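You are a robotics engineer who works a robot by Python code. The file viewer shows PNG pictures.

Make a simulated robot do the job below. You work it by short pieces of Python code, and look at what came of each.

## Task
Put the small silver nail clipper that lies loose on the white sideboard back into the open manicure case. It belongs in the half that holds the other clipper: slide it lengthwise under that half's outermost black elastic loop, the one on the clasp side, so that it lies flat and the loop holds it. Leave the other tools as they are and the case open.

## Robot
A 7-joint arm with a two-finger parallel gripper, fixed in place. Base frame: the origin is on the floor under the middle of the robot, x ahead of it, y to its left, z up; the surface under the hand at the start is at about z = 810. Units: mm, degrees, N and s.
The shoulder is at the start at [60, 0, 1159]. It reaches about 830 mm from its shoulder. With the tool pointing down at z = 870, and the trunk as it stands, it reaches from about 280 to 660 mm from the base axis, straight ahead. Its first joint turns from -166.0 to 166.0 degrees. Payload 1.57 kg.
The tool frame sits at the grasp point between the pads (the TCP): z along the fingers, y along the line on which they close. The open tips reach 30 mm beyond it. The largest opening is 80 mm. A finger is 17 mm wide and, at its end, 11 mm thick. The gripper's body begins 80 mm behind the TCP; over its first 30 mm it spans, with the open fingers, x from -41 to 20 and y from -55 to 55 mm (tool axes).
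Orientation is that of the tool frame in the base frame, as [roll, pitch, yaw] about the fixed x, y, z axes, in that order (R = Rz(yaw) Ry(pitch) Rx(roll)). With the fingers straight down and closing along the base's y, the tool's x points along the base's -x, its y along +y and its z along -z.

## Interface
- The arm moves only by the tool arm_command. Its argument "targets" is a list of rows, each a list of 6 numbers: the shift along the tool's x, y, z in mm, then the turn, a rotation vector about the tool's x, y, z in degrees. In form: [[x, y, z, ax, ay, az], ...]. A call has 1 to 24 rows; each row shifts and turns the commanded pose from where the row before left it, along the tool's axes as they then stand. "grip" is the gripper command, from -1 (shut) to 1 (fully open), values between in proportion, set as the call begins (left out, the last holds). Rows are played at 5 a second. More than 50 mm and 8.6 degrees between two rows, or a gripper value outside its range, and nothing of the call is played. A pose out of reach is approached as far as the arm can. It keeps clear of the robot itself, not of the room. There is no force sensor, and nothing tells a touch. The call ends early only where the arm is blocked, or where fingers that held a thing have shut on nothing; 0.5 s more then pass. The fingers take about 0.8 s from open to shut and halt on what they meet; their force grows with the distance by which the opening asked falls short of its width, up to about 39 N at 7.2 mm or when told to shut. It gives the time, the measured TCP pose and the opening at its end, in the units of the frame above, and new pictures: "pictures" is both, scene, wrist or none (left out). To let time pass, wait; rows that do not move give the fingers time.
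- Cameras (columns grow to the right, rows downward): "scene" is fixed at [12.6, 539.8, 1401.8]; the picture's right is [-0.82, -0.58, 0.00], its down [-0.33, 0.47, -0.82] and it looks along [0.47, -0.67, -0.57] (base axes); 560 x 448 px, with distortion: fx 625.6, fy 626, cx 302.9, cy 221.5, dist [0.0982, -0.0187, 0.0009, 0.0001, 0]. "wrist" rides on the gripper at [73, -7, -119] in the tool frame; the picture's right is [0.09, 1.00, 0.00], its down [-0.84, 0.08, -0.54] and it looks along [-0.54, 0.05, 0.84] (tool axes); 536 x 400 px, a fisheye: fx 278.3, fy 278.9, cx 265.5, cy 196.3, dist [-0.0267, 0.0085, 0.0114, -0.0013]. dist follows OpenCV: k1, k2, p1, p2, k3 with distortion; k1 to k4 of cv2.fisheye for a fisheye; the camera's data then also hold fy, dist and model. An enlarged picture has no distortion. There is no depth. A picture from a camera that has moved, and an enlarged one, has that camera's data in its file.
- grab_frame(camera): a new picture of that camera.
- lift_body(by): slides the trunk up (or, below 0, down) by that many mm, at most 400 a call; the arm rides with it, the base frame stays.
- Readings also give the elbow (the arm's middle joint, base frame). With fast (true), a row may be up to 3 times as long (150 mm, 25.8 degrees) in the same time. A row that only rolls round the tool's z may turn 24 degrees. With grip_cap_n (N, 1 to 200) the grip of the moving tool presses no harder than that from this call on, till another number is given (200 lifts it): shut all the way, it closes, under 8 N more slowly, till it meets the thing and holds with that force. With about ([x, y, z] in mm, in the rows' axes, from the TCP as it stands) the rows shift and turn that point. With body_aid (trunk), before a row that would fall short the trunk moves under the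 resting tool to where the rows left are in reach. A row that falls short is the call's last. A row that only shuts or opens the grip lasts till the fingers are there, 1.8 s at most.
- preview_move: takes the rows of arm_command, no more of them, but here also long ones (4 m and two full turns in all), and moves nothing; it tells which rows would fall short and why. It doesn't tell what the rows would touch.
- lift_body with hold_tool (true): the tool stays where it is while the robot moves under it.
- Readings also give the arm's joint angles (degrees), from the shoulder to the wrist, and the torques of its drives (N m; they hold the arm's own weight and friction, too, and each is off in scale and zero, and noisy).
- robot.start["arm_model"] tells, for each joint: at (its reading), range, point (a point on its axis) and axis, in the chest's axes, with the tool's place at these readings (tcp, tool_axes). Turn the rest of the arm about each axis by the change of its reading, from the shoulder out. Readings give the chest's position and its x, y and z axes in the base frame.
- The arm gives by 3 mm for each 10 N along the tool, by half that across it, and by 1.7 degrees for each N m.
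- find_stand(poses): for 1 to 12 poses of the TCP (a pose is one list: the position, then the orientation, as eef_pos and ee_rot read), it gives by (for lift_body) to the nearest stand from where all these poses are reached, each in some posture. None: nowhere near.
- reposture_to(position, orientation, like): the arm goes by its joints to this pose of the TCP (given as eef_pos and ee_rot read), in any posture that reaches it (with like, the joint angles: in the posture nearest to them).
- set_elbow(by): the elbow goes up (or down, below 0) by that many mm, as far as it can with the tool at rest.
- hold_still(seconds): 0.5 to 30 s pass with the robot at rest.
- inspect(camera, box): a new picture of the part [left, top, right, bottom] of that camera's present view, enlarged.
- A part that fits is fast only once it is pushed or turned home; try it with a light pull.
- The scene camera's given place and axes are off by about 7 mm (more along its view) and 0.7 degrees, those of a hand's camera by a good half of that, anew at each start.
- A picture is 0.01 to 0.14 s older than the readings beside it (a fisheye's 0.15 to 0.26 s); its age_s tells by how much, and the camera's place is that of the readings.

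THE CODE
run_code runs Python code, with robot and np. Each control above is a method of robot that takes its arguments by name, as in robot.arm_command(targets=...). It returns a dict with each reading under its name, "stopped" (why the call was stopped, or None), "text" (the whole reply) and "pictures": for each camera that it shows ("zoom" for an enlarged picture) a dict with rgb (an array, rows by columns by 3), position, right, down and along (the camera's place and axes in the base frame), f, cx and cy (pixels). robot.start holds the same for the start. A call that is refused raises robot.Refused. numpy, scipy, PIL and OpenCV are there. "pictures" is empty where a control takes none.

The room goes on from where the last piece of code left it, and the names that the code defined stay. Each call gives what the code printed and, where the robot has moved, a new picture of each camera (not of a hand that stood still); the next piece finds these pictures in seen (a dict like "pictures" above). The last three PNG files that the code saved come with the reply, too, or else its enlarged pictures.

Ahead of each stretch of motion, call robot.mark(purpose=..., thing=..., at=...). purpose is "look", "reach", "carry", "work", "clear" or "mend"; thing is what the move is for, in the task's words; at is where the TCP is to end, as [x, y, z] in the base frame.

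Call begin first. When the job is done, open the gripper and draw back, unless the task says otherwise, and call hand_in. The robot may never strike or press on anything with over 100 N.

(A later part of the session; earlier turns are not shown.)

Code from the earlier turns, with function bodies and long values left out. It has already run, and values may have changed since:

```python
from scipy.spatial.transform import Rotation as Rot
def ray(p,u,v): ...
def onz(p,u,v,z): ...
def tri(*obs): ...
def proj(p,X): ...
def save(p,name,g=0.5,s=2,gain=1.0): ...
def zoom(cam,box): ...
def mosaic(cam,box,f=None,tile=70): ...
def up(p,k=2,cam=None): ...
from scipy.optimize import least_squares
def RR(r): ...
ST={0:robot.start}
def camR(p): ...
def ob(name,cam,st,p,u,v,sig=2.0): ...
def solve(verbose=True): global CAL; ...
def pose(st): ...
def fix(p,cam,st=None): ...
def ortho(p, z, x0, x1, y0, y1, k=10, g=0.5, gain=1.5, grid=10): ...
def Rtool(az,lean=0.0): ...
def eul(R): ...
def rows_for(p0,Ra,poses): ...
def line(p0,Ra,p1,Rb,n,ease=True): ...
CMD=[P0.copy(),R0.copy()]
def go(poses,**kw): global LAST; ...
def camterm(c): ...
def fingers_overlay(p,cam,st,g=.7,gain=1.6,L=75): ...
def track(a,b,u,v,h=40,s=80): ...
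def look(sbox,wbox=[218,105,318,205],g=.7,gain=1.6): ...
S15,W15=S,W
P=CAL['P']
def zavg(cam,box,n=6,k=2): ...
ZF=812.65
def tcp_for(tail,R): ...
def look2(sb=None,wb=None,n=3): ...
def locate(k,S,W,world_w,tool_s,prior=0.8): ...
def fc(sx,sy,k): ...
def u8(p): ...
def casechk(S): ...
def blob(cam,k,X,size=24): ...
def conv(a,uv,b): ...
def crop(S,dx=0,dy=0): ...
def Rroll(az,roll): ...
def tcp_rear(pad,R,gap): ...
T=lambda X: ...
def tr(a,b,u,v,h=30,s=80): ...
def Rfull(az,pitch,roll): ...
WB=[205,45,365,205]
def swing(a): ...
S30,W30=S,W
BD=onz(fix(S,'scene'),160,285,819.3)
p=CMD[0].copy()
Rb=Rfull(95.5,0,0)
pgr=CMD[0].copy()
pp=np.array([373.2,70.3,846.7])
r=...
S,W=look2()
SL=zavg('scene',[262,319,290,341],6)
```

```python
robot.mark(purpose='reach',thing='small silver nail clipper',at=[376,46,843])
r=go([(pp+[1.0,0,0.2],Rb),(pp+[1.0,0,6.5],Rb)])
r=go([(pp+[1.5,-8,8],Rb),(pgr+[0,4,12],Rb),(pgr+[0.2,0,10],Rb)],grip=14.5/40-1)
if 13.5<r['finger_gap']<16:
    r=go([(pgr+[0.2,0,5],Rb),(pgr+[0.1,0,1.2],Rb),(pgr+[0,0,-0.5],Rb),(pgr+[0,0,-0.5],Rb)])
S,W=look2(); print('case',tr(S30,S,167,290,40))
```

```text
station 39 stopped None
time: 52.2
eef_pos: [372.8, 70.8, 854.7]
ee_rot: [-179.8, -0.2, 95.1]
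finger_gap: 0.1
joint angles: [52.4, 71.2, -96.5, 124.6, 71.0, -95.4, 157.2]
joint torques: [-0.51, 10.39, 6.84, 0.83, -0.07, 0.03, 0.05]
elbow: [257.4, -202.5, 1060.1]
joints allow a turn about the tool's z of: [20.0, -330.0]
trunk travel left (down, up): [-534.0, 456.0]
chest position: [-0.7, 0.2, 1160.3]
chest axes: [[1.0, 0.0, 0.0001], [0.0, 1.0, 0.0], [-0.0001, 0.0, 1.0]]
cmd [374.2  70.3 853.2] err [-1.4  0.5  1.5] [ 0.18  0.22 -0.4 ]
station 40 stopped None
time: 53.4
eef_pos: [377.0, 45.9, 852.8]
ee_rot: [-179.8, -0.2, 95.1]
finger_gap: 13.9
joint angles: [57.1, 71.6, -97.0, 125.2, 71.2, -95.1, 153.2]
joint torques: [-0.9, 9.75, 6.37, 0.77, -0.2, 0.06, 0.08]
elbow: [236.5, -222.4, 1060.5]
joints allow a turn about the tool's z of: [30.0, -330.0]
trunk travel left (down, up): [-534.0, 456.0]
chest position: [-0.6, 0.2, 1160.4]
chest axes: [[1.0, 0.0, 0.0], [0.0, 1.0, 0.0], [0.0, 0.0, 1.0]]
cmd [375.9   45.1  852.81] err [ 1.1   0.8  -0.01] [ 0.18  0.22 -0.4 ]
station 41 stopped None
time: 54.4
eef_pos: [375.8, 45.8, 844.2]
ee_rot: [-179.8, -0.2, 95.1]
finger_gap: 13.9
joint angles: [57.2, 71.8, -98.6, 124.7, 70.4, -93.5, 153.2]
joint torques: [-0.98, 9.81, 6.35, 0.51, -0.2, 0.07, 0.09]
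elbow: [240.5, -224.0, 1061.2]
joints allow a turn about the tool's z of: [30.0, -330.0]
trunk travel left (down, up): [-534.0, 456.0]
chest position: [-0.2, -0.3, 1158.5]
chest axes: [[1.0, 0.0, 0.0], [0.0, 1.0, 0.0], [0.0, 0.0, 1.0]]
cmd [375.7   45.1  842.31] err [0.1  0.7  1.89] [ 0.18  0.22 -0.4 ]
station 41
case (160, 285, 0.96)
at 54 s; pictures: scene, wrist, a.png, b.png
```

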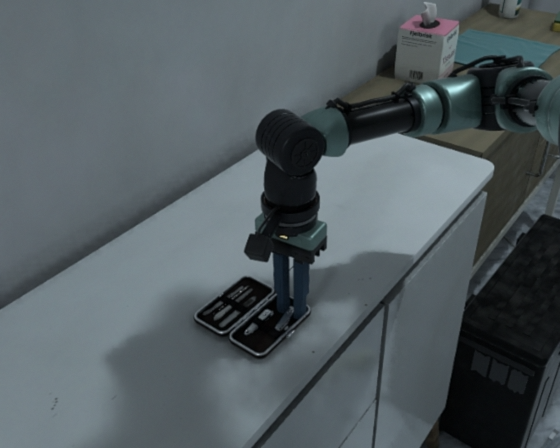

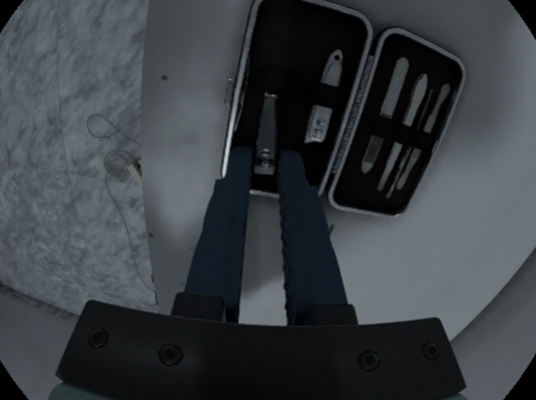

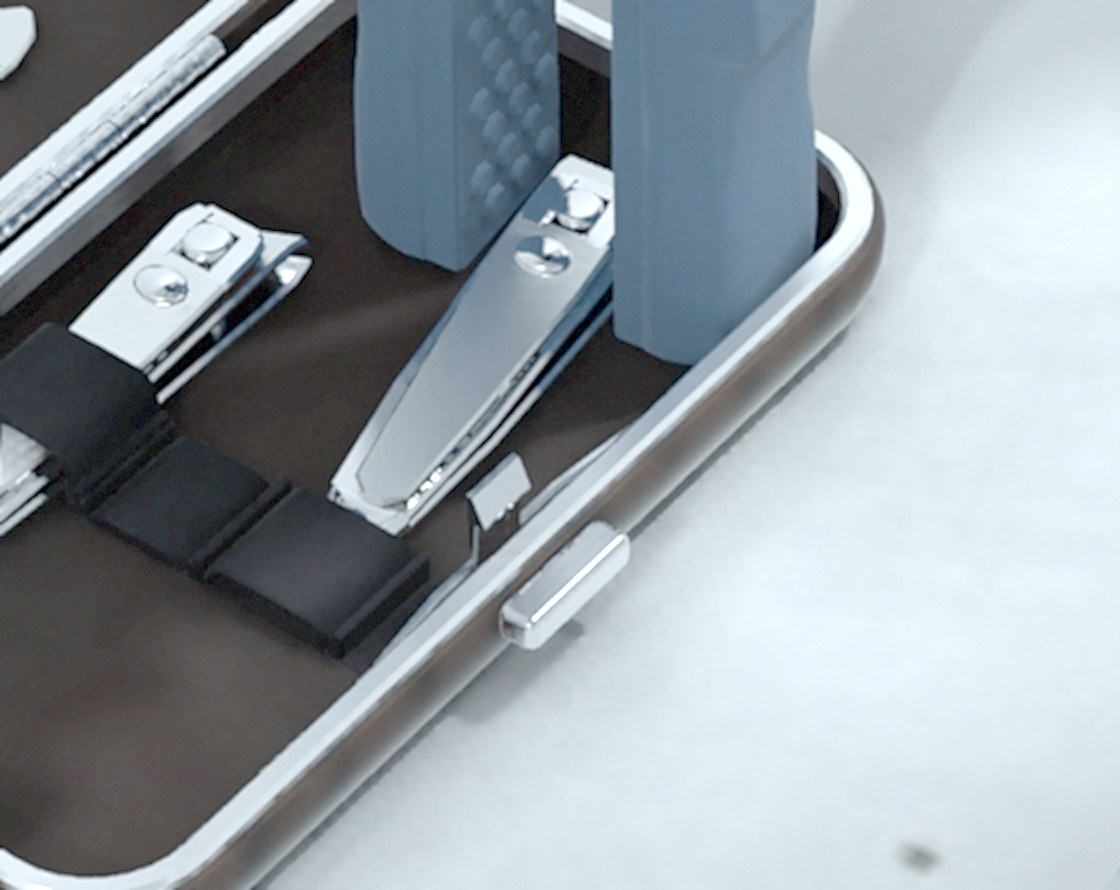

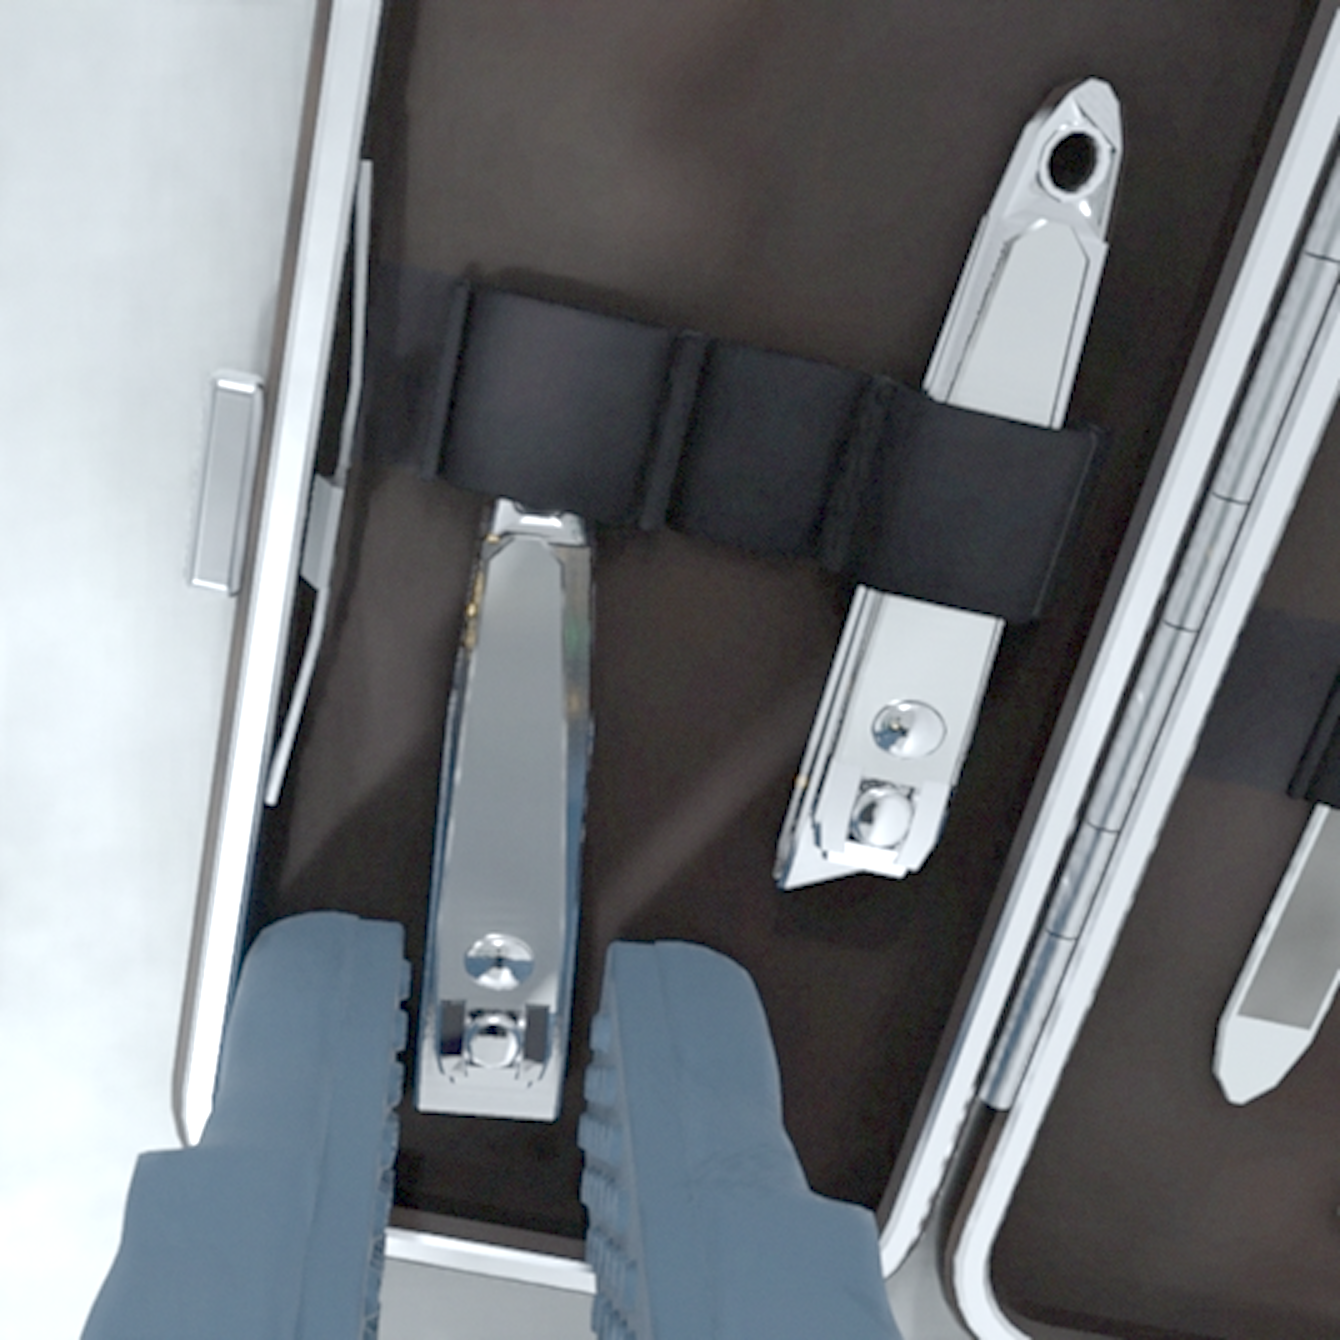

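```python
S41,W41=S,W
t,R=locate(41,S,W,[(BD,(908,729))],[(fc(1,-1,41),(615,338)),(fc(1,1,41),(459,273))]); OFF=t-CMD[0]; print(t,OFF)
r=go([(CMD[0],Rb)],grip=-1,grip_cap_n=7.5)
Wg=zavg('wrist',WB,1,2.5); print(tr(W41,Wg,499,962,40,30),tr(W41,Wg,535,550,50,30))
zb=t[2]-ZF   # clipper's bottom in tool z
tailpts=np.array([[45-x,-0.4+sy*hw,zb] for x,hw in ((0,.8),(1.2,2.2),(3.6,3.2),(8.3,3.65),(20,4.95)) for sy in(-1,1)])
fpts=np.array([[sx*8.5,sy*16.4,30.1] for sx in(-1,1) for sy in(-1,1)])
REF=np.array([37,-0.4,zb-1.5]); ref0=t+R@REF; print(ref0)
def rolled(phi,adv=0,side=0,lift=0.0,az=95.5,fclear=0.7):
    for pitch in np.arange(0,25,0.1):
        Rr=Rfull(az,pitch,phi); tz=ZF+lift-(tailpts@Rr.T)[:,2].min()
        if tz+(fpts@Rr.T)[:,2].min()>=ZF+fclear: break
    q=ref0+[side,adv,0]-Rr@REF; q[2]=tz
    return q-OFF,Rr
path=[rolled(a,lift=0.2) for a in (2,6,11,16,21,26,29,30,30)]
for q,Rr in path: print(q,Rot.from_matrix(Rr@np.diag([1.,-1,-1])).as_euler('ZYX',degrees=True))
pv=robot.preview_move(targets=rows_for(CMD[0],CMD[1],path+[rolled(36),rolled(42)]))['text']; print(pv)
if r['finger_gap']<11.2 and 'every' in robot.preview_move(targets=rows_for(CMD[0],CMD[1],path))['text']:
    robot.mark(purpose='work',thing='small silver nail clipper under the outermost elastic loop',at=[float(v) for v in path[-1][0]])
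    r=go(path,grip=-1,grip_cap_n=11)
    S,W=look2(); print('case',tr(S30,S,167,290,40),tr(S41,S,565,585,50))
    SL=zavg('scene',[262,317,290,339],6); save(SL,'c.png',.55,1,2.5)
```

```text
res [ 0.66  0.34 -0.1  -0.66 -0.16 -0.06  0.41  0.64 -1.6   0.05 -0.06 -0.16]
[376.12  46.32 842.92] [0.42 1.22 0.61]
station 42 stopped None
time: 55.0
eef_pos: [375.7, 45.9, 844.2]
ee_rot: [-179.8, -0.2, 95.1]
finger_gap: 10.6
joint angles: [57.2, 71.8, -98.6, 124.7, 70.4, -93.5, 153.2]
joint torques: [-0.97, 9.98, 6.9, 0.69, -0.05, 0.07, 0.05]
elbow: [240.5, -224.0, 1061.2]
joints allow a turn about the tool's z of: [30.0, -330.0]
trunk travel left (down, up): [-534.0, 456.0]
chest position: [-0.2, -0.3, 1158.5]
chest axes: [[1.0, 0.0, 0.0], [0.0, 1.0, 0.0], [0.0, 0.0, 1.0]]
cmd [375.7   45.1  842.31] err [0.   0.8  1.89] [ 0.18  0.22 -0.4 ]
(503, 968, 0.95) (539, 556, 0.96)
[372.34  83.23 814.28]
[376.79  46.03 843.61] [95.5  1.4  2. ]
[378.7   47.1  844.85] [95.5  3.1  6. ]
[381.06  48.38 846.07] [95.5  5.1 11. ]
[383.38  49.65 847.02] [95.5  7.1 16. ]
[385.65  50.82 847.64] [95.5  9.  21. ]
[387.84  51.92 848.01] [95.5 10.9 26. ]
[389.12  52.52 848.09] [95.5 12.  29. ]
[389.54  52.68 848.06] [95.5 12.3 30. ]
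[389.54  52.68 848.06] [95.5 12.3 30. ]
every row is in reach
station 43 stopped None
time: 57.1
eef_pos: [389.7, 53.0, 848.8]
ee_rot: [-150.1, 12.4, 95.4]
finger_gap: 10.5
joint angles: [31.4, 85.2, -106.1, 90.7, 102.9, -100.7, 147.9]
joint torques: [-0.58, 14.55, 7.41, -0.02, 0.23, -0.22, 0.09]
elbow: [329.3, -129.5, 1125.1]
joints allow a turn about the tool's z of: [40.0, -320.0]
trunk travel left (down, up): [-534.0, 456.0]
chest position: [-0.2, -0.3, 1158.3]
chest axes: [[1.0, 0.0, 0.0], [0.0, 1.0, 0.0], [0.0, 0.0, 1.0]]
cmd [389.54  52.68 848.06] err [0.16 0.32 0.74] [-0.09 -0.11 -0.08]
station 43
case (146, 300, 0.79) (531, 614, 0.69)
at 57 s; pictures: scene, wrist, a.png, b.png, c.png
```

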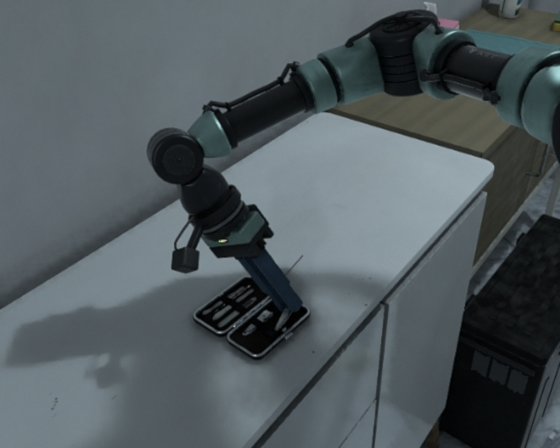

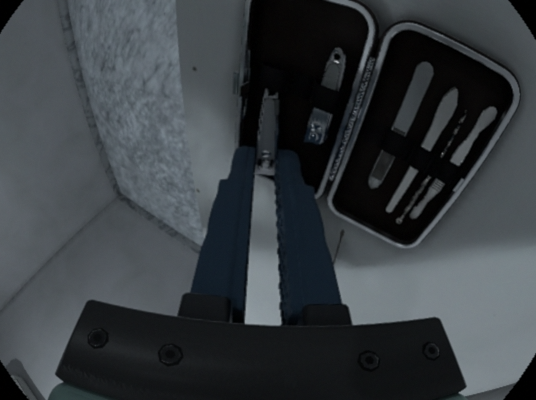

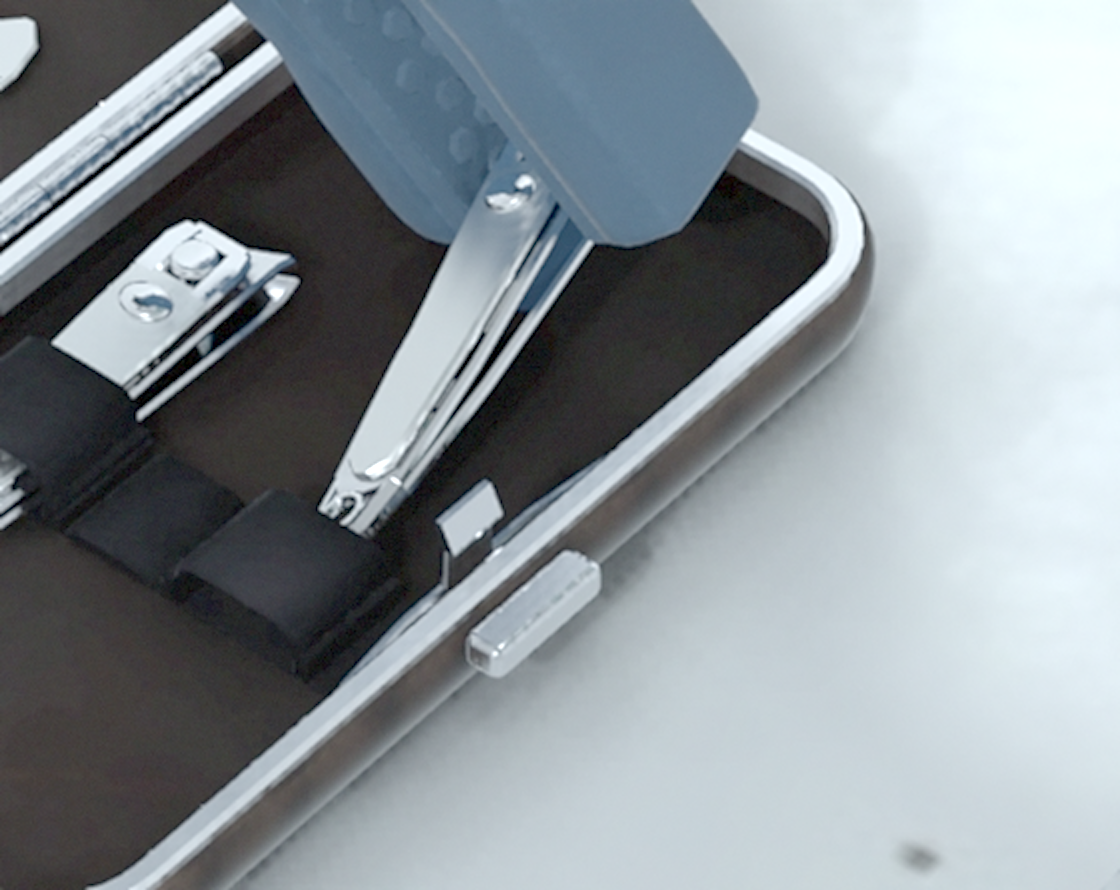

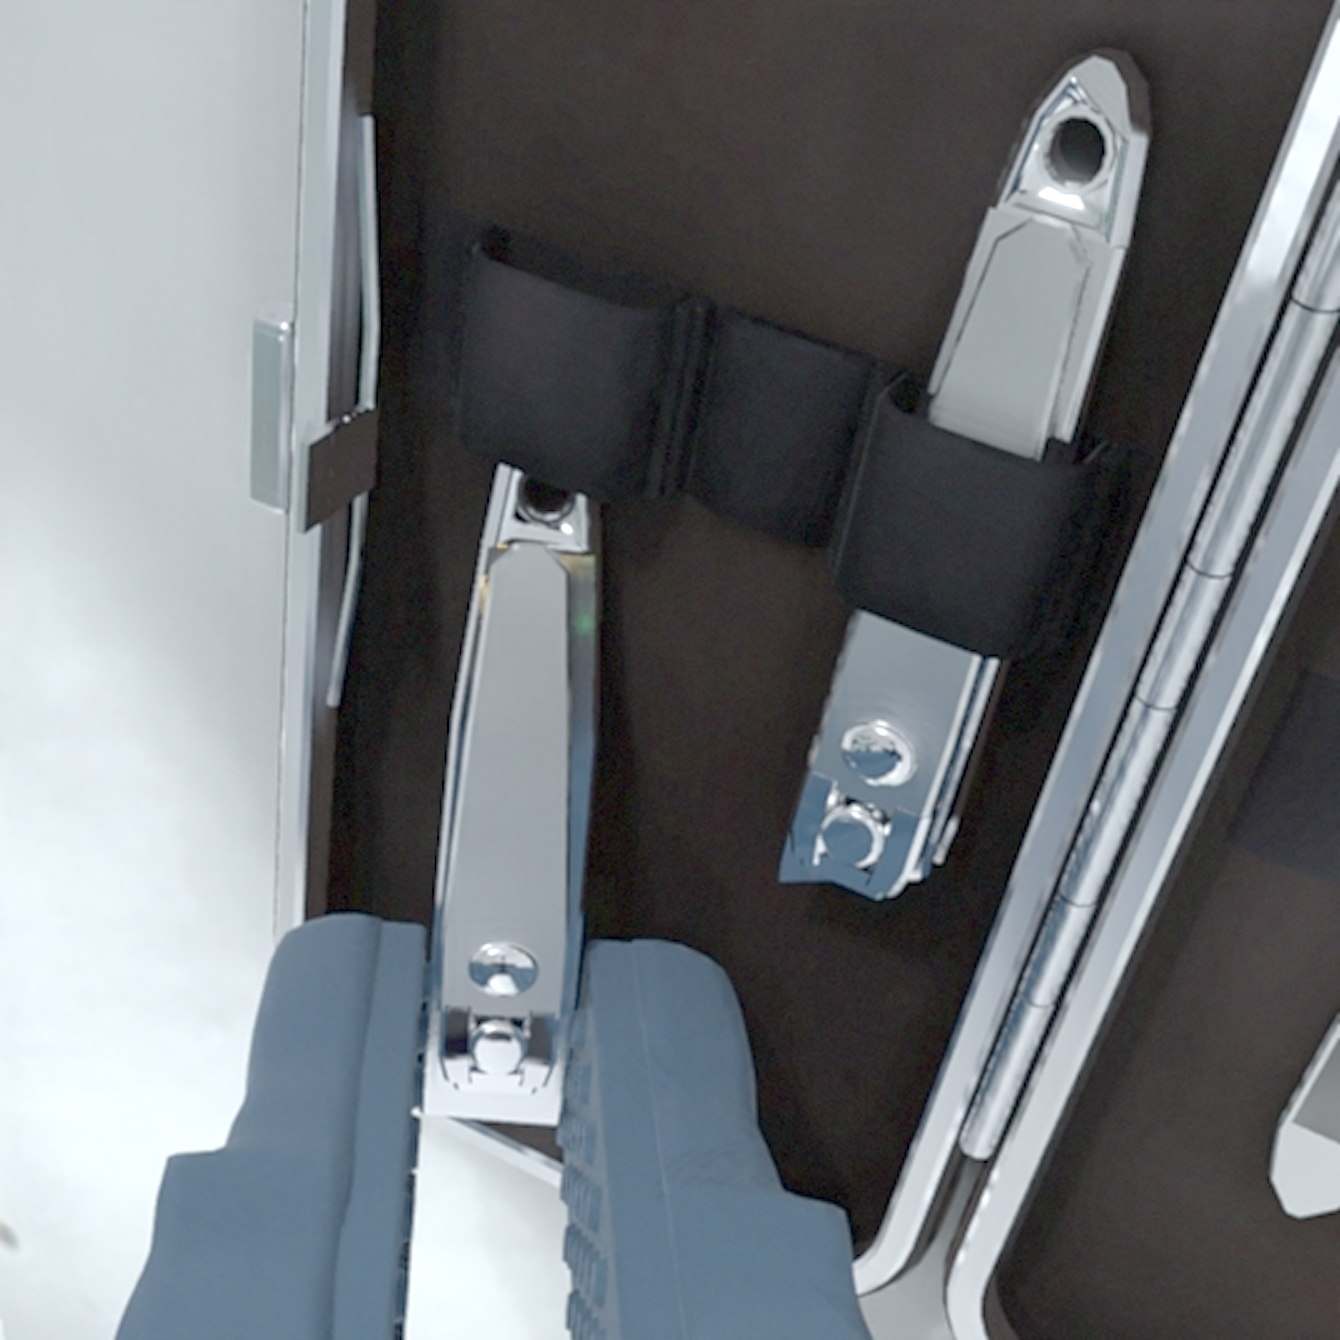

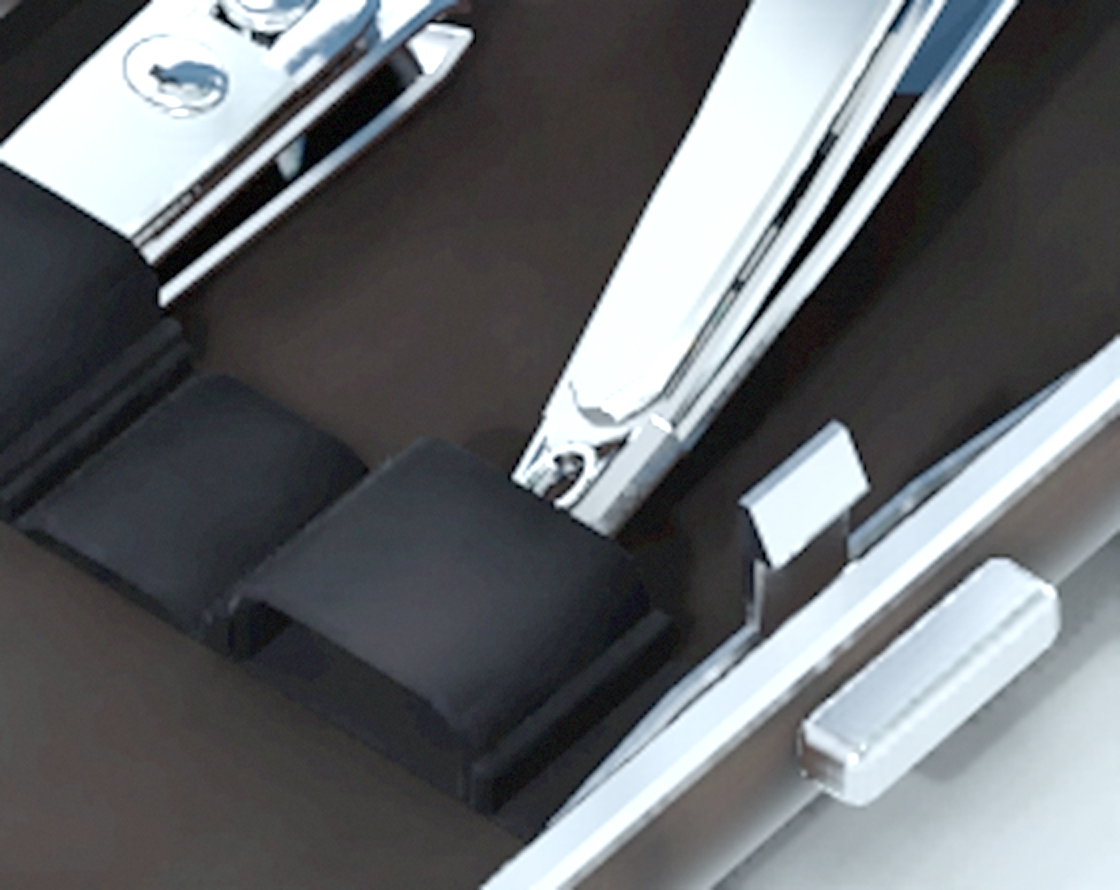

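```python
S43,W43,SL43=S,W,SL
def casept(S,uv,z=819.3): return onz(fix(S,'scene'),*uv,z)
TD=np.array([8.3,-0.3,23.9]); t41,R41=pose(41)
TD=R41.T@(onz(fix(W43,'wrist',41),503,968,t41[2]-23.9)-t41); print(TD)
t,R=locate(43,S,W,[(casept(S,(146,301)),(878,752)),(casept(S,(197,256),819.8),(853,838))],[(TD,(511,191)),(fc(1,-1,43),(587,240))])
print(t,t-CMD[0],'tail min z',(t+tailpts@R.T)[:,2].min(),'finger min z',(t+fpts@R.T)[:,2].min(),'ref',t+R@REF)
w=fix(W,'wrist',43); s=fix(SL,'scene')
print('lever tip',tri((s,598,408),(w,530,544)))
for n,u,v,zz in [('spr',333,706,818.1),('spr2',366,116,818.1),('post mid',667,497,814.6)]: print(n,onz(w,u,v,zz))
print('band corner',tri((s,240,596),(w,655,312)))
```

```text
[ 7.86 -0.32 23.93]
res [ 1.04 -0.96 -0.51 -0.54 -1.93 -0.1   1.3   1.08 -0.41  1.49 -0.35 -0.01
  0.17  0.16]
[389.38  54.19 848.52] [-0.16  1.51  0.46] tail min z 812.6146448480133 finger min z 813.2278195125879 ref [371.84  83.49 816.42]
lever tip (array([371.89,  83.53, 818.2 ]), [0.1, 0.1])
spr [356.34  66.16 818.1 ]
spr2 [358.59 106.37 818.1 ]
post mid [379.71  87.75 814.6 ]
band corner (array([378.47,  99.74, 816.77]), [0.21, 0.21])
at 57 s; pictures: none, as the robot has not moved
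```

```python
p=CMD[0].copy(); Rr=CMD[1]
r=go([(p+[0,1.5,0],Rr),(p+[0,3,0],Rr),(p+[0,3,0],Rr)])
S,W=look2(); print('case',tr(S43,S,146,301,40),tr(S43,S,533,612,50))
SL=zavg('scene',[260,318,288,340],6); save(SL,'c.png',.55,1,2.5)
```

```text
station 44 stopped None
time: 58.0
eef_pos: [389.2, 57.5, 848.4]
ee_rot: [-150.1, 12.4, 95.4]
finger_gap: 10.5
joint angles: [30.0, 87.2, -108.7, 90.1, 105.1, -98.1, 147.4]
joint torques: [-0.58, 14.3, 6.76, -0.11, 0.37, -0.33, 0.0]
elbow: [331.6, -125.3, 1137.6]
joints allow a turn about the tool's z of: [40.0, -320.0]
trunk travel left (down, up): [-534.0, 456.0]
chest position: [-0.5, -0.9, 1160.1]
chest axes: [[1.0, 0.0, 0.0], [0.0, 1.0, 0.0], [0.0, 0.0, 1.0]]
cmd [389.54  55.68 848.06] err [-0.34  1.82  0.34] [-0.09 -0.11 -0.08]
station 44
case (129, 322, 0.96) (501, 645, 0.95)
at 58 s; pictures: scene, wrist, a.png, b.png, c.png
```

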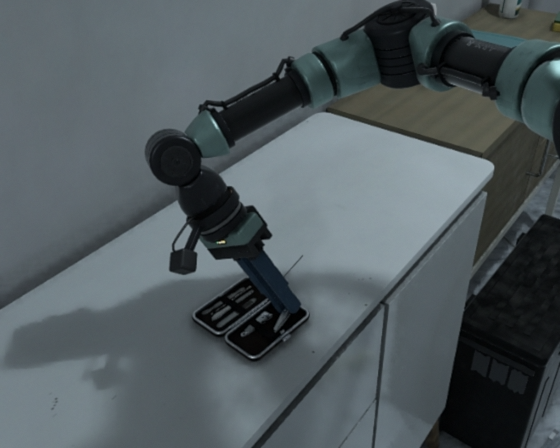

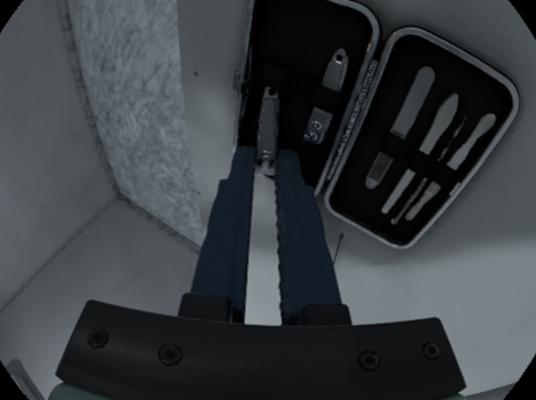

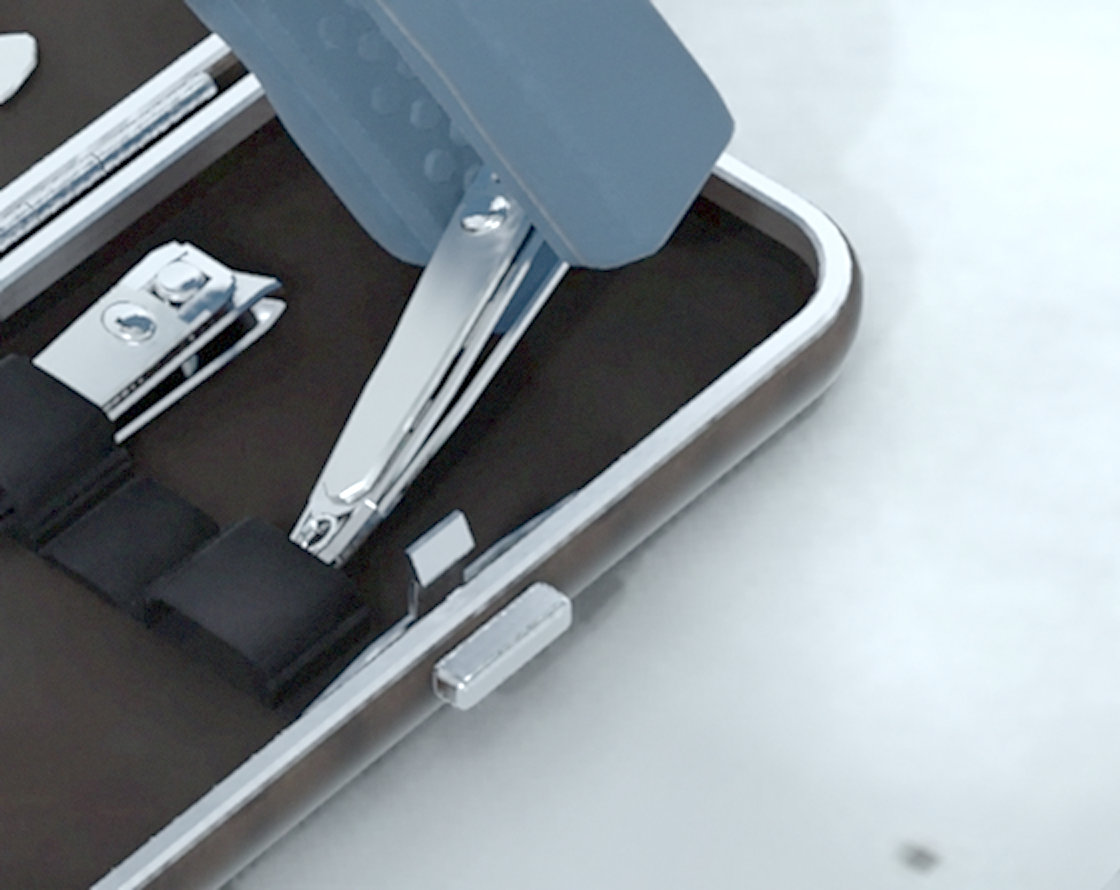

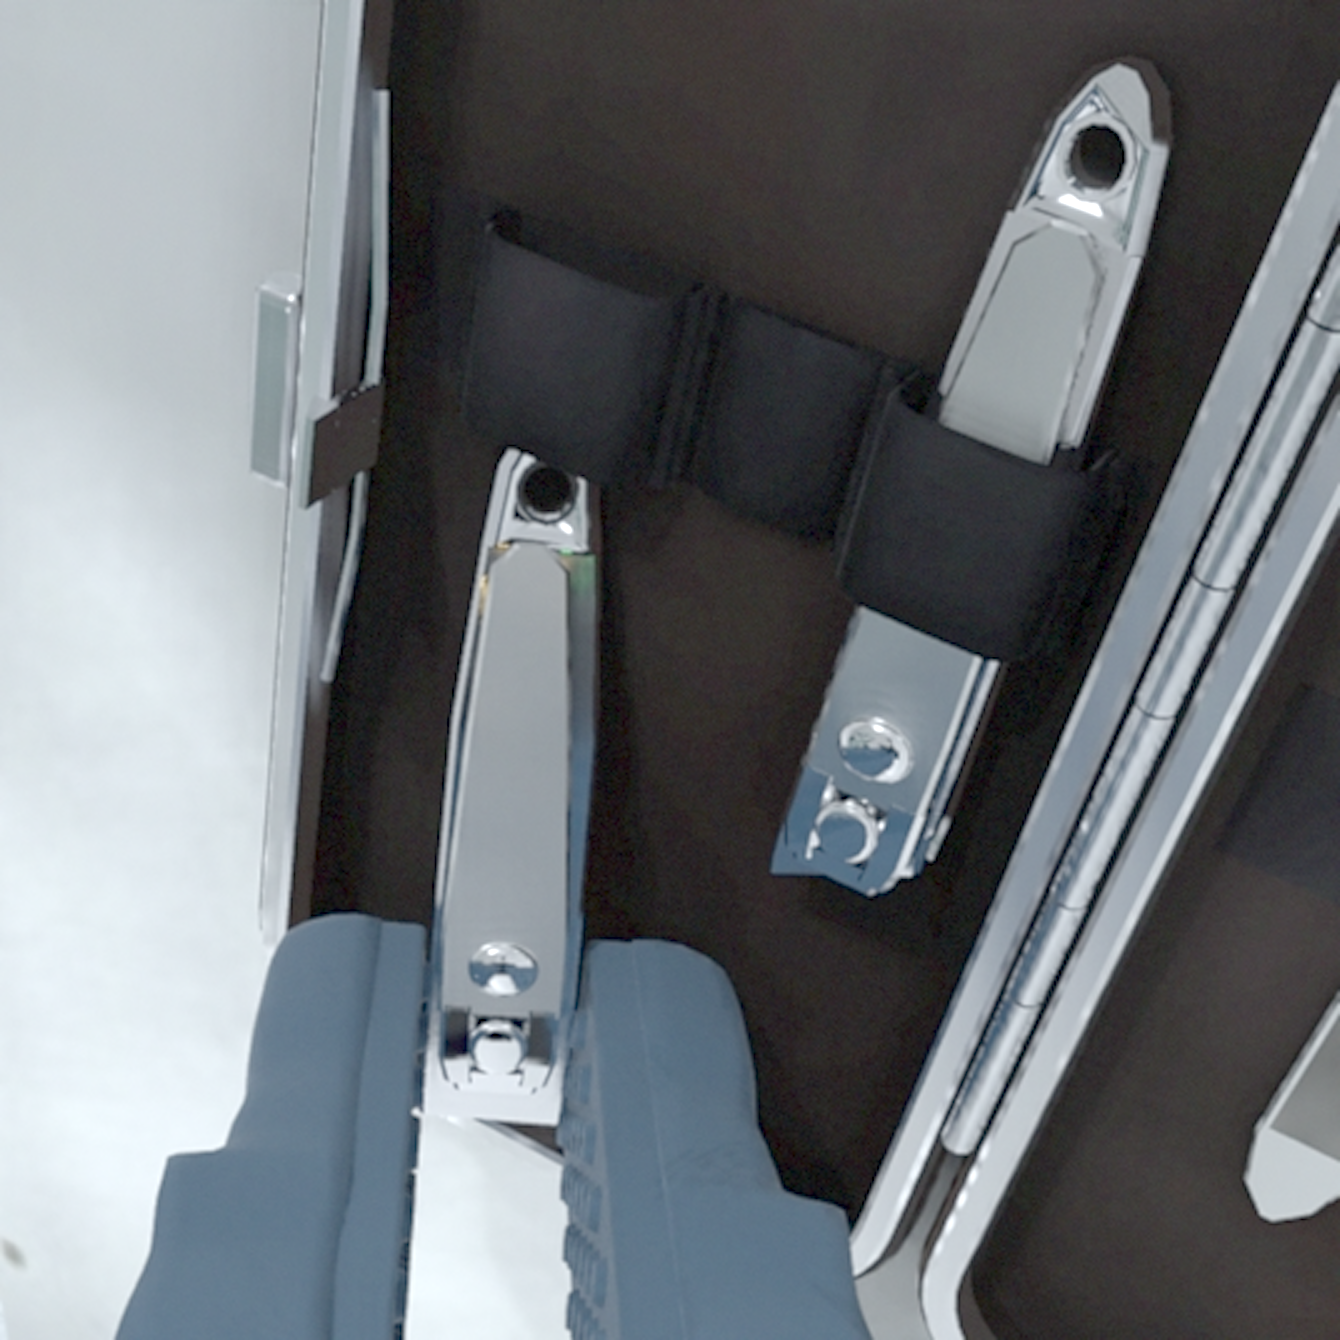

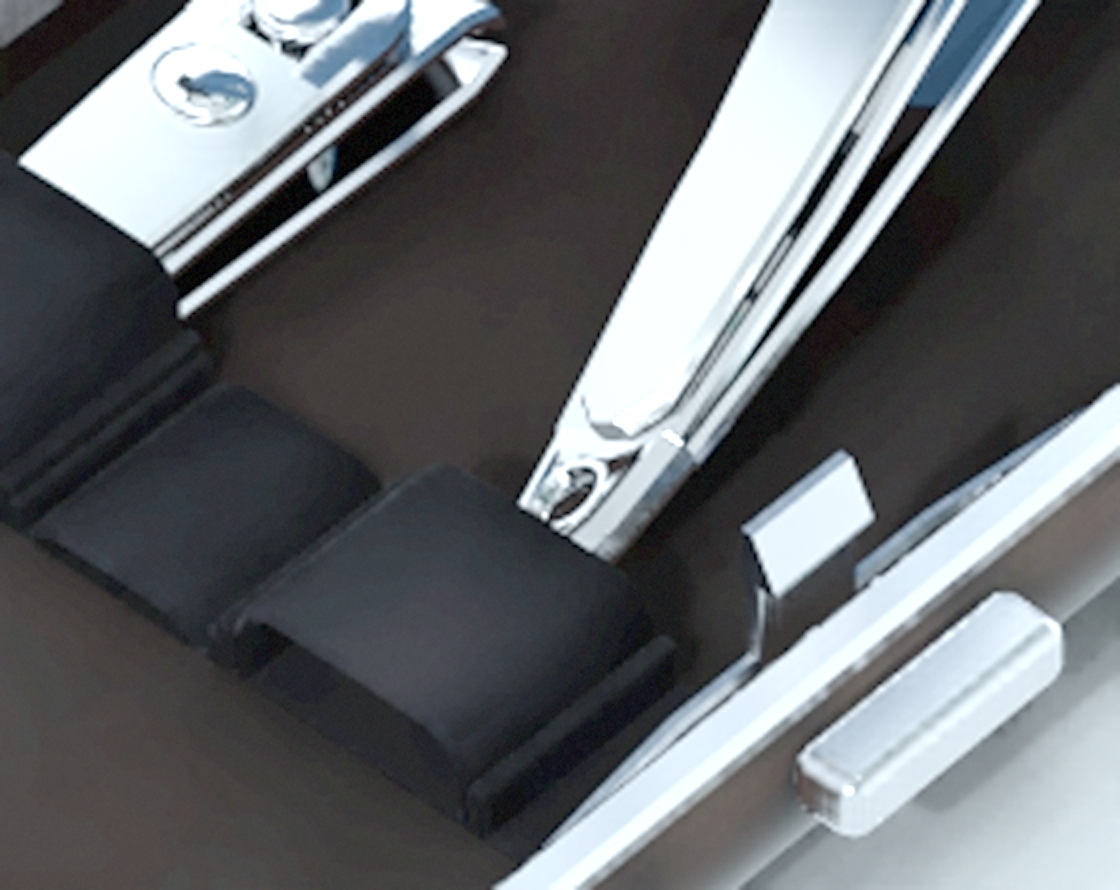

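```python
S44,W44=S,W
CF={n:P[n].copy() for n in('bdim','bpin','bhole','spr','bcor')}
CF['spr2']=onz(fix(W15,'wrist',15),513,170,818.1); E0=np.array([360.55,76.7,ZF]); AZ0=90.6
def Rz(a): return Rot.from_euler('z',a,degrees=True).as_matrix()
def joint(k,S,W,cw,cs,ts,show=True):
    global CASE
    t0,Rr=np.array(ST[k]['eef_pos']),RR(ST[k]); s=fix(S,'scene')
    def res(x):
        t=t0+x[:3]; R=Rot.from_rotvec(x[3:6]).as_matrix()@Rr; CAL['pose'][k]=(t,R); w=fix(W,'wrist',k); o=[]
        f=lambda n:E0+[x[6],x[7],0]+Rz(x[8])@(CF[n]-E0)
        for n,uv in cw: o+=list((proj(w,f(n))[0]-uv)/3)
        for n,uv in cs: o+=list((proj(s,f(n))[0]-uv)/2)
        for X,uv in ts: o+=list((proj(s,t+R@np.array(X))[0]-uv)/2)
        return np.array(o+list(x[:3]/.8)+list(x[3:6]/np.radians(.08)))
    q=least_squares(res,np.r_[np.zeros(6),10,10,-3],x_scale=[1,1,1,.002,.002,.002,1,1,1]); rr=res(q.x)
    CASE=(E0+[q.x[6],q.x[7],0],AZ0+q.x[8]); t,R=CAL['pose'][k]
    print('max res',np.abs(rr).max().round(1),'entry',CASE[0],'az',round(CASE[1],2),'tcp',t,'true-cmd',t-CMD[0]); return t,R
def lane(X):
    """(depth past the entry edge, offset toward the hinge, height)"""
    d=Rz(-CASE[1])@(np.array(X)-CASE[0]); return np.array([d[0],-d[1],d[2]])
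t,R=joint(44,S,W,[('bdim',(876,750)),('bpin',(847,832)),('bhole',(1094,157)),('spr',(327,680)),('spr2',(381,90))],[('bdim',(129,322)),('bpin',(181,277))],[(TD,(486,214)),(fc(1,-1,44),(563,263))])
LT=np.array([36.9,-0.7,26.7]); TC=np.array([36.9,-0.3,29.2]); TIP=np.array([44.7,-0.3,29.2]); CP=np.array([6.5,16.0,30.1])
t43,R43=pose(43); print('lever tip in tool',R43.T@(np.array([371.89,83.53,818.2])-t43))
def report(t,R): print('lever tip',lane(t+R@LT),'tail c',lane(t+R@TC),'tip',lane(t+R@TIP),'corner',lane(t+R@CP),'tail min',round((t+tailpts@R.T)[:,2].min()-ZF,2))
report(t,R)
```

```text
max res 2.2 entry [371.57  92.29 812.65] az 84.41 tcp [389.27  57.51 848.79] true-cmd [-0.27  1.82  0.73]
lever tip in tool [36.65 -1.22 27.23]
lever tip [-4.96  1.41  5.96] tail c [-5.63  0.62  3.65] tip [ 1.85 -0.83  1.98] corner [-34.05  20.07   1.47] tail min 0.24
at 58 s; pictures: none, as the robot has not moved
```

```python
def lane2w(d,v,h): return CASE[0]+Rz(CASE[1])@np.array([d,-v,h])
def pitch_for(phi,fclear,lift,az=95):
    for pitch in np.arange(-2,25,0.05):
        Rr=Rfull(az,pitch,phi); tz=ZF+lift-(tailpts@Rr.T)[:,2].min()
        if tz+(fpts@Rr.T)[:,2].min()>=ZF+fclear: return pitch,tz
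fpts=np.array([[sx*7.2,sy*16.2,30.1] for sx in(-1,1) for sy in(-1,1)])
def placed(phi,az,d,v,fclear=0.8,lift=0.1):
    pitch,tz=pitch_for(phi,fclear,lift); Rr=Rfull(az,pitch,phi); q=lane2w(d,v,0)-Rr@TC; q[2]=tz; return q,Rr
OFFr=t-CMD[0]; OFFf=np.array([0.2,1.3,0.6])
path=[]
for phi,d,v,fcl in ((28,-5.5,0.5,1.2),(24,-5.3,0.3,1.1),(20,-5,0,1),(16,-4.7,-0.3,.9),(12,-4.4,-.7,.8),(8,-4,-1.1,.8),(4,-3.5,-1.5,.8),(1,-2.8,-1.7,.8),(0,-2,-1.7,.8),(0,-1.2,-1.7,.8),(0,-1.2,-1.7,.8),(0,-1.2,-1.7,.8)):
    q,Rr=placed(phi,95.5,d,v,fcl,0.0); path.append((q-(OFFf+(OFFr-OFFf)*phi/30),Rr))
r=go(path)
S,W=look2(); print('case',tr(S44,S,129,322,40),tr(S44,S,501,645,50))
```

```text
station 45 stopped None
time: 60.5
eef_pos: [373.0, 53.8, 843.8]
ee_rot: [-179.8, 0.9, 95.2]
finger_gap: 10.5
joint angles: [50.4, 91.5, -108.3, 125.1, 80.2, -75.0, 160.7]
joint torques: [-1.2, 10.83, 6.92, -0.41, -0.08, -0.02, 0.08]
elbow: [271.9, -212.9, 1156.3]
joints allow a turn about the tool's z of: [10.0, -330.0]
trunk travel left (down, up): [-534.0, 456.0]
chest position: [-0.2, 0.6, 1157.5]
chest axes: [[1.0, 0.0, 0.0], [0.0, 1.0, 0.0], [0.0, 0.0, 1.0]]
cmd [373.35  53.77 843.1 ] err [-0.35  0.03  0.7 ] [ 0.08  0.21 -0.3 ]
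station 45
case (122, 335, 0.83) (485, 664, 0.56)
at 61 s; pictures: scene, wrist, a.png, b.png
```

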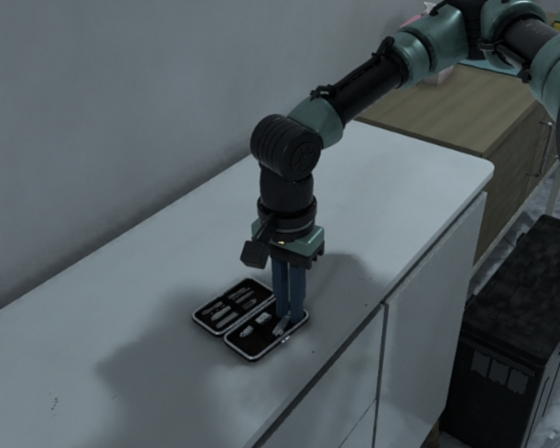

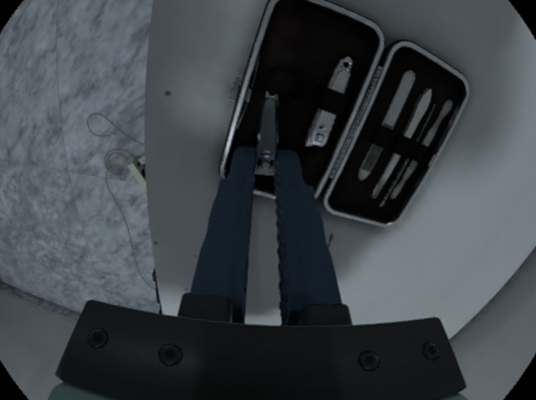

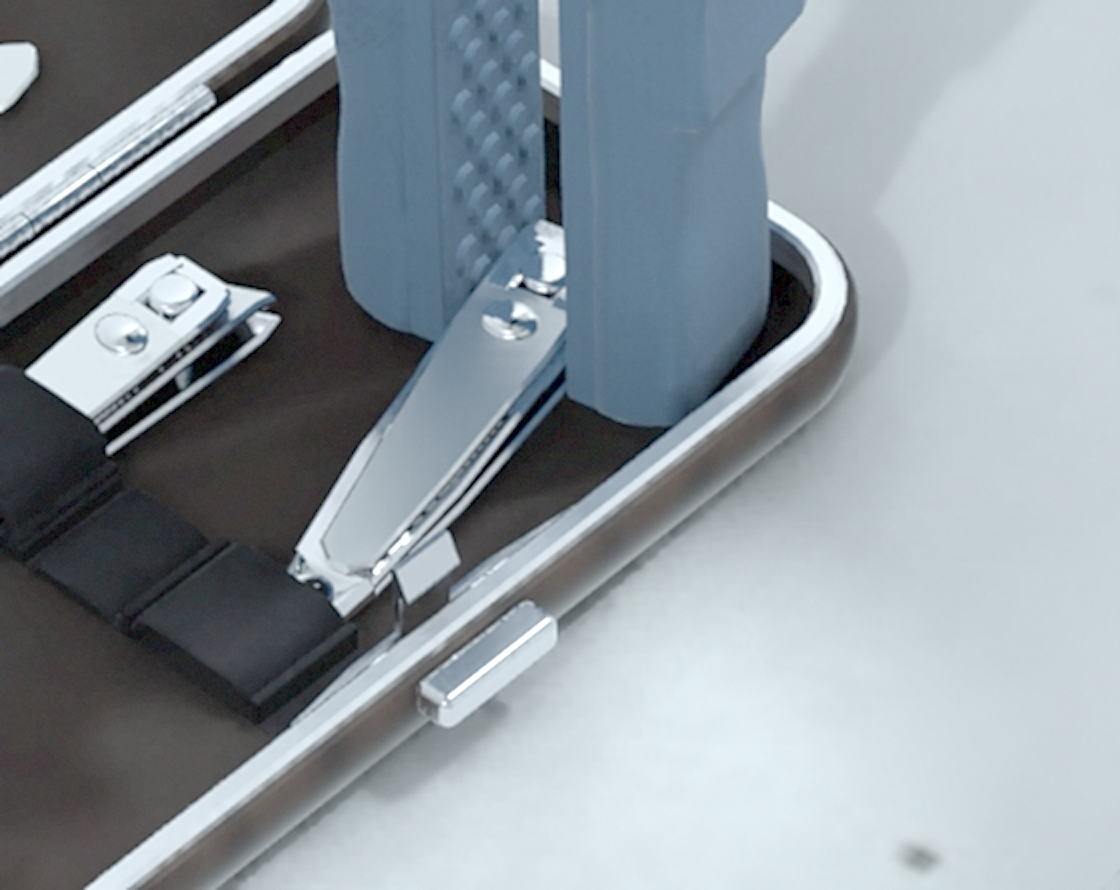

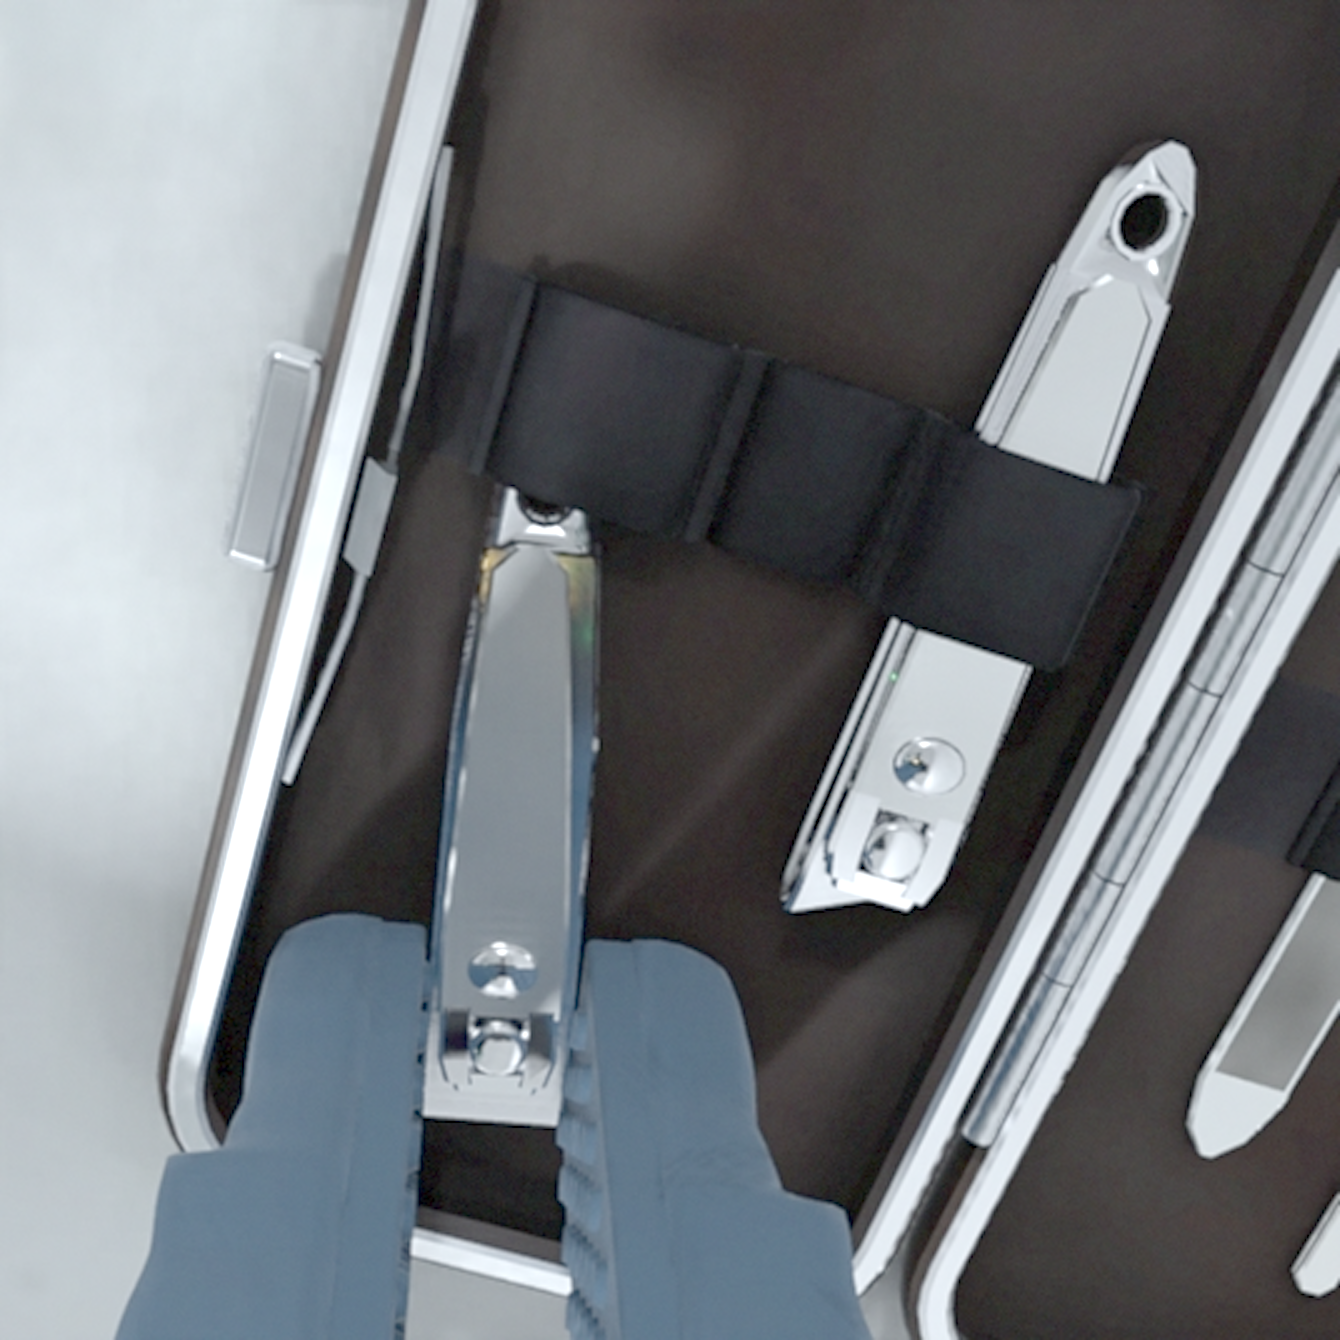

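```python
S45,W45=S,W
FW={'bdim':(928,765),'bpin':(896,851),'bhole':(1142,221),'spr':(288,784),'spr2':(447,147)}
FS={'bdim':(122,335),'bpin':(175,290)}
t,R=joint(45,S,W,list(FW.items()),list(FS.items()),[(TD,(509,319)),(fc(1,-1,45),(567,398))])
w=fix(W,'wrist',45); LT=R.T@(onz(w,532,546,t[2]-26.7-0.6)-t); print(LT); report(t,R)
d0=lane(t+R@LT)[0]; adv=-0.7-d0; dvv=-1.9-lane(t+R@TC)[1]
dl=Rz(CASE[1])@np.array([adv,-dvv,0]); p=CMD[0].copy(); Rr=CMD[1]; print(dl)
r=go([(p+dl*.5,Rr),(p+dl,Rr),(p+dl,Rr)])
S,W=look2()
def auto(k,Sa,Wa,FSa,FWa,tsa,S,W,rad=80):
    fw={n:tr(Wa,W,*uv,35,rad) for n,uv in FWa.items()}; fs={n:tr(Sa,S,*uv,35,rad) for n,uv in FSa.items()}; ts=[(X,tr(Sa,S,*uv,25,rad)) for X,uv in tsa]
    print(fw,fs,[x[1] for x in ts])
    fw={n:v[:2] for n,v in fw.items()}; fs={n:v[:2] for n,v in fs.items()}; ts=[(X,v[:2]) for X,v in ts]
    t,R=joint(k,S,W,list(fw.items()),list(fs.items()),ts); report(t,R); return t,R,(S,W,fs,fw,ts)
t,R,REFS=auto(46,S45,W45,FS,FW,[(TD,(509,319)),(fc(1,-1,45),(567,398))],S,W)
```

```text
max res 2.0 entry [371.36  94.04 812.65] az 83.42 tcp [373.04  55.41 843.62] true-cmd [-0.31  1.64  0.52]
[36.73 -1.06 26.74]
lever tip [-2.87 -2.44  3.67] tail c [-2.59 -1.73  1.2 ] tip [ 5.04 -3.32  1.08] corner [-29.03  20.43   0.72] tail min 0.0
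[0.08 2.18 0.  ]
station 46 stopped None
time: 61.2
eef_pos: [373.5, 57.1, 843.4]
ee_rot: [-179.8, 0.9, 95.3]
finger_gap: 10.5
joint angles: [49.9, 91.4, -108.3, 124.9, 80.2, -75.2, 161.0]
joint torques: [-0.8, 10.65, 6.73, -0.16, -0.15, 0.02, 0.04]
elbow: [274.7, -210.6, 1155.4]
joints allow a turn about the tool's z of: [10.0, -330.0]
trunk travel left (down, up): [-534.0, 456.0]
chest position: [-0.2, 0.6, 1157.5]
chest axes: [[1.0, 0.0, 0.0], [0.0, 1.0, 0.0], [0.0, 0.0, 1.0]]
cmd [373.43  55.95 843.1 ] err [0.07 1.15 0.3 ] [ 0.08  0.21 -0.2 ]
station 46
{'bdim': (918, 785, 0.98), 'bpin': (886, 870, 0.98), 'bhole': (1130, 247, 0.99), 'spr': (281, 803, 1.0), 'spr2': (438, 174, 1.0)} {'bdim': (122, 335, 1.0), 'bpin': (175, 290, 1.0)} [(490, 333, 0.97), (548, 412, 0.99)]
max res 1.5 entry [371.45  94.33 812.65] az 83.29 tcp [373.57  57.13 843.16] true-cmd [0.14 1.18 0.06]
lever tip [-1.41 -2.21  3.21] tail c [-1.13 -1.5   0.74] tip [ 6.5  -3.12  0.62] corner [-27.49  20.75   0.26] tail min -0.45
at 61 s; pictures: scene, wrist, a.png, b.png
```

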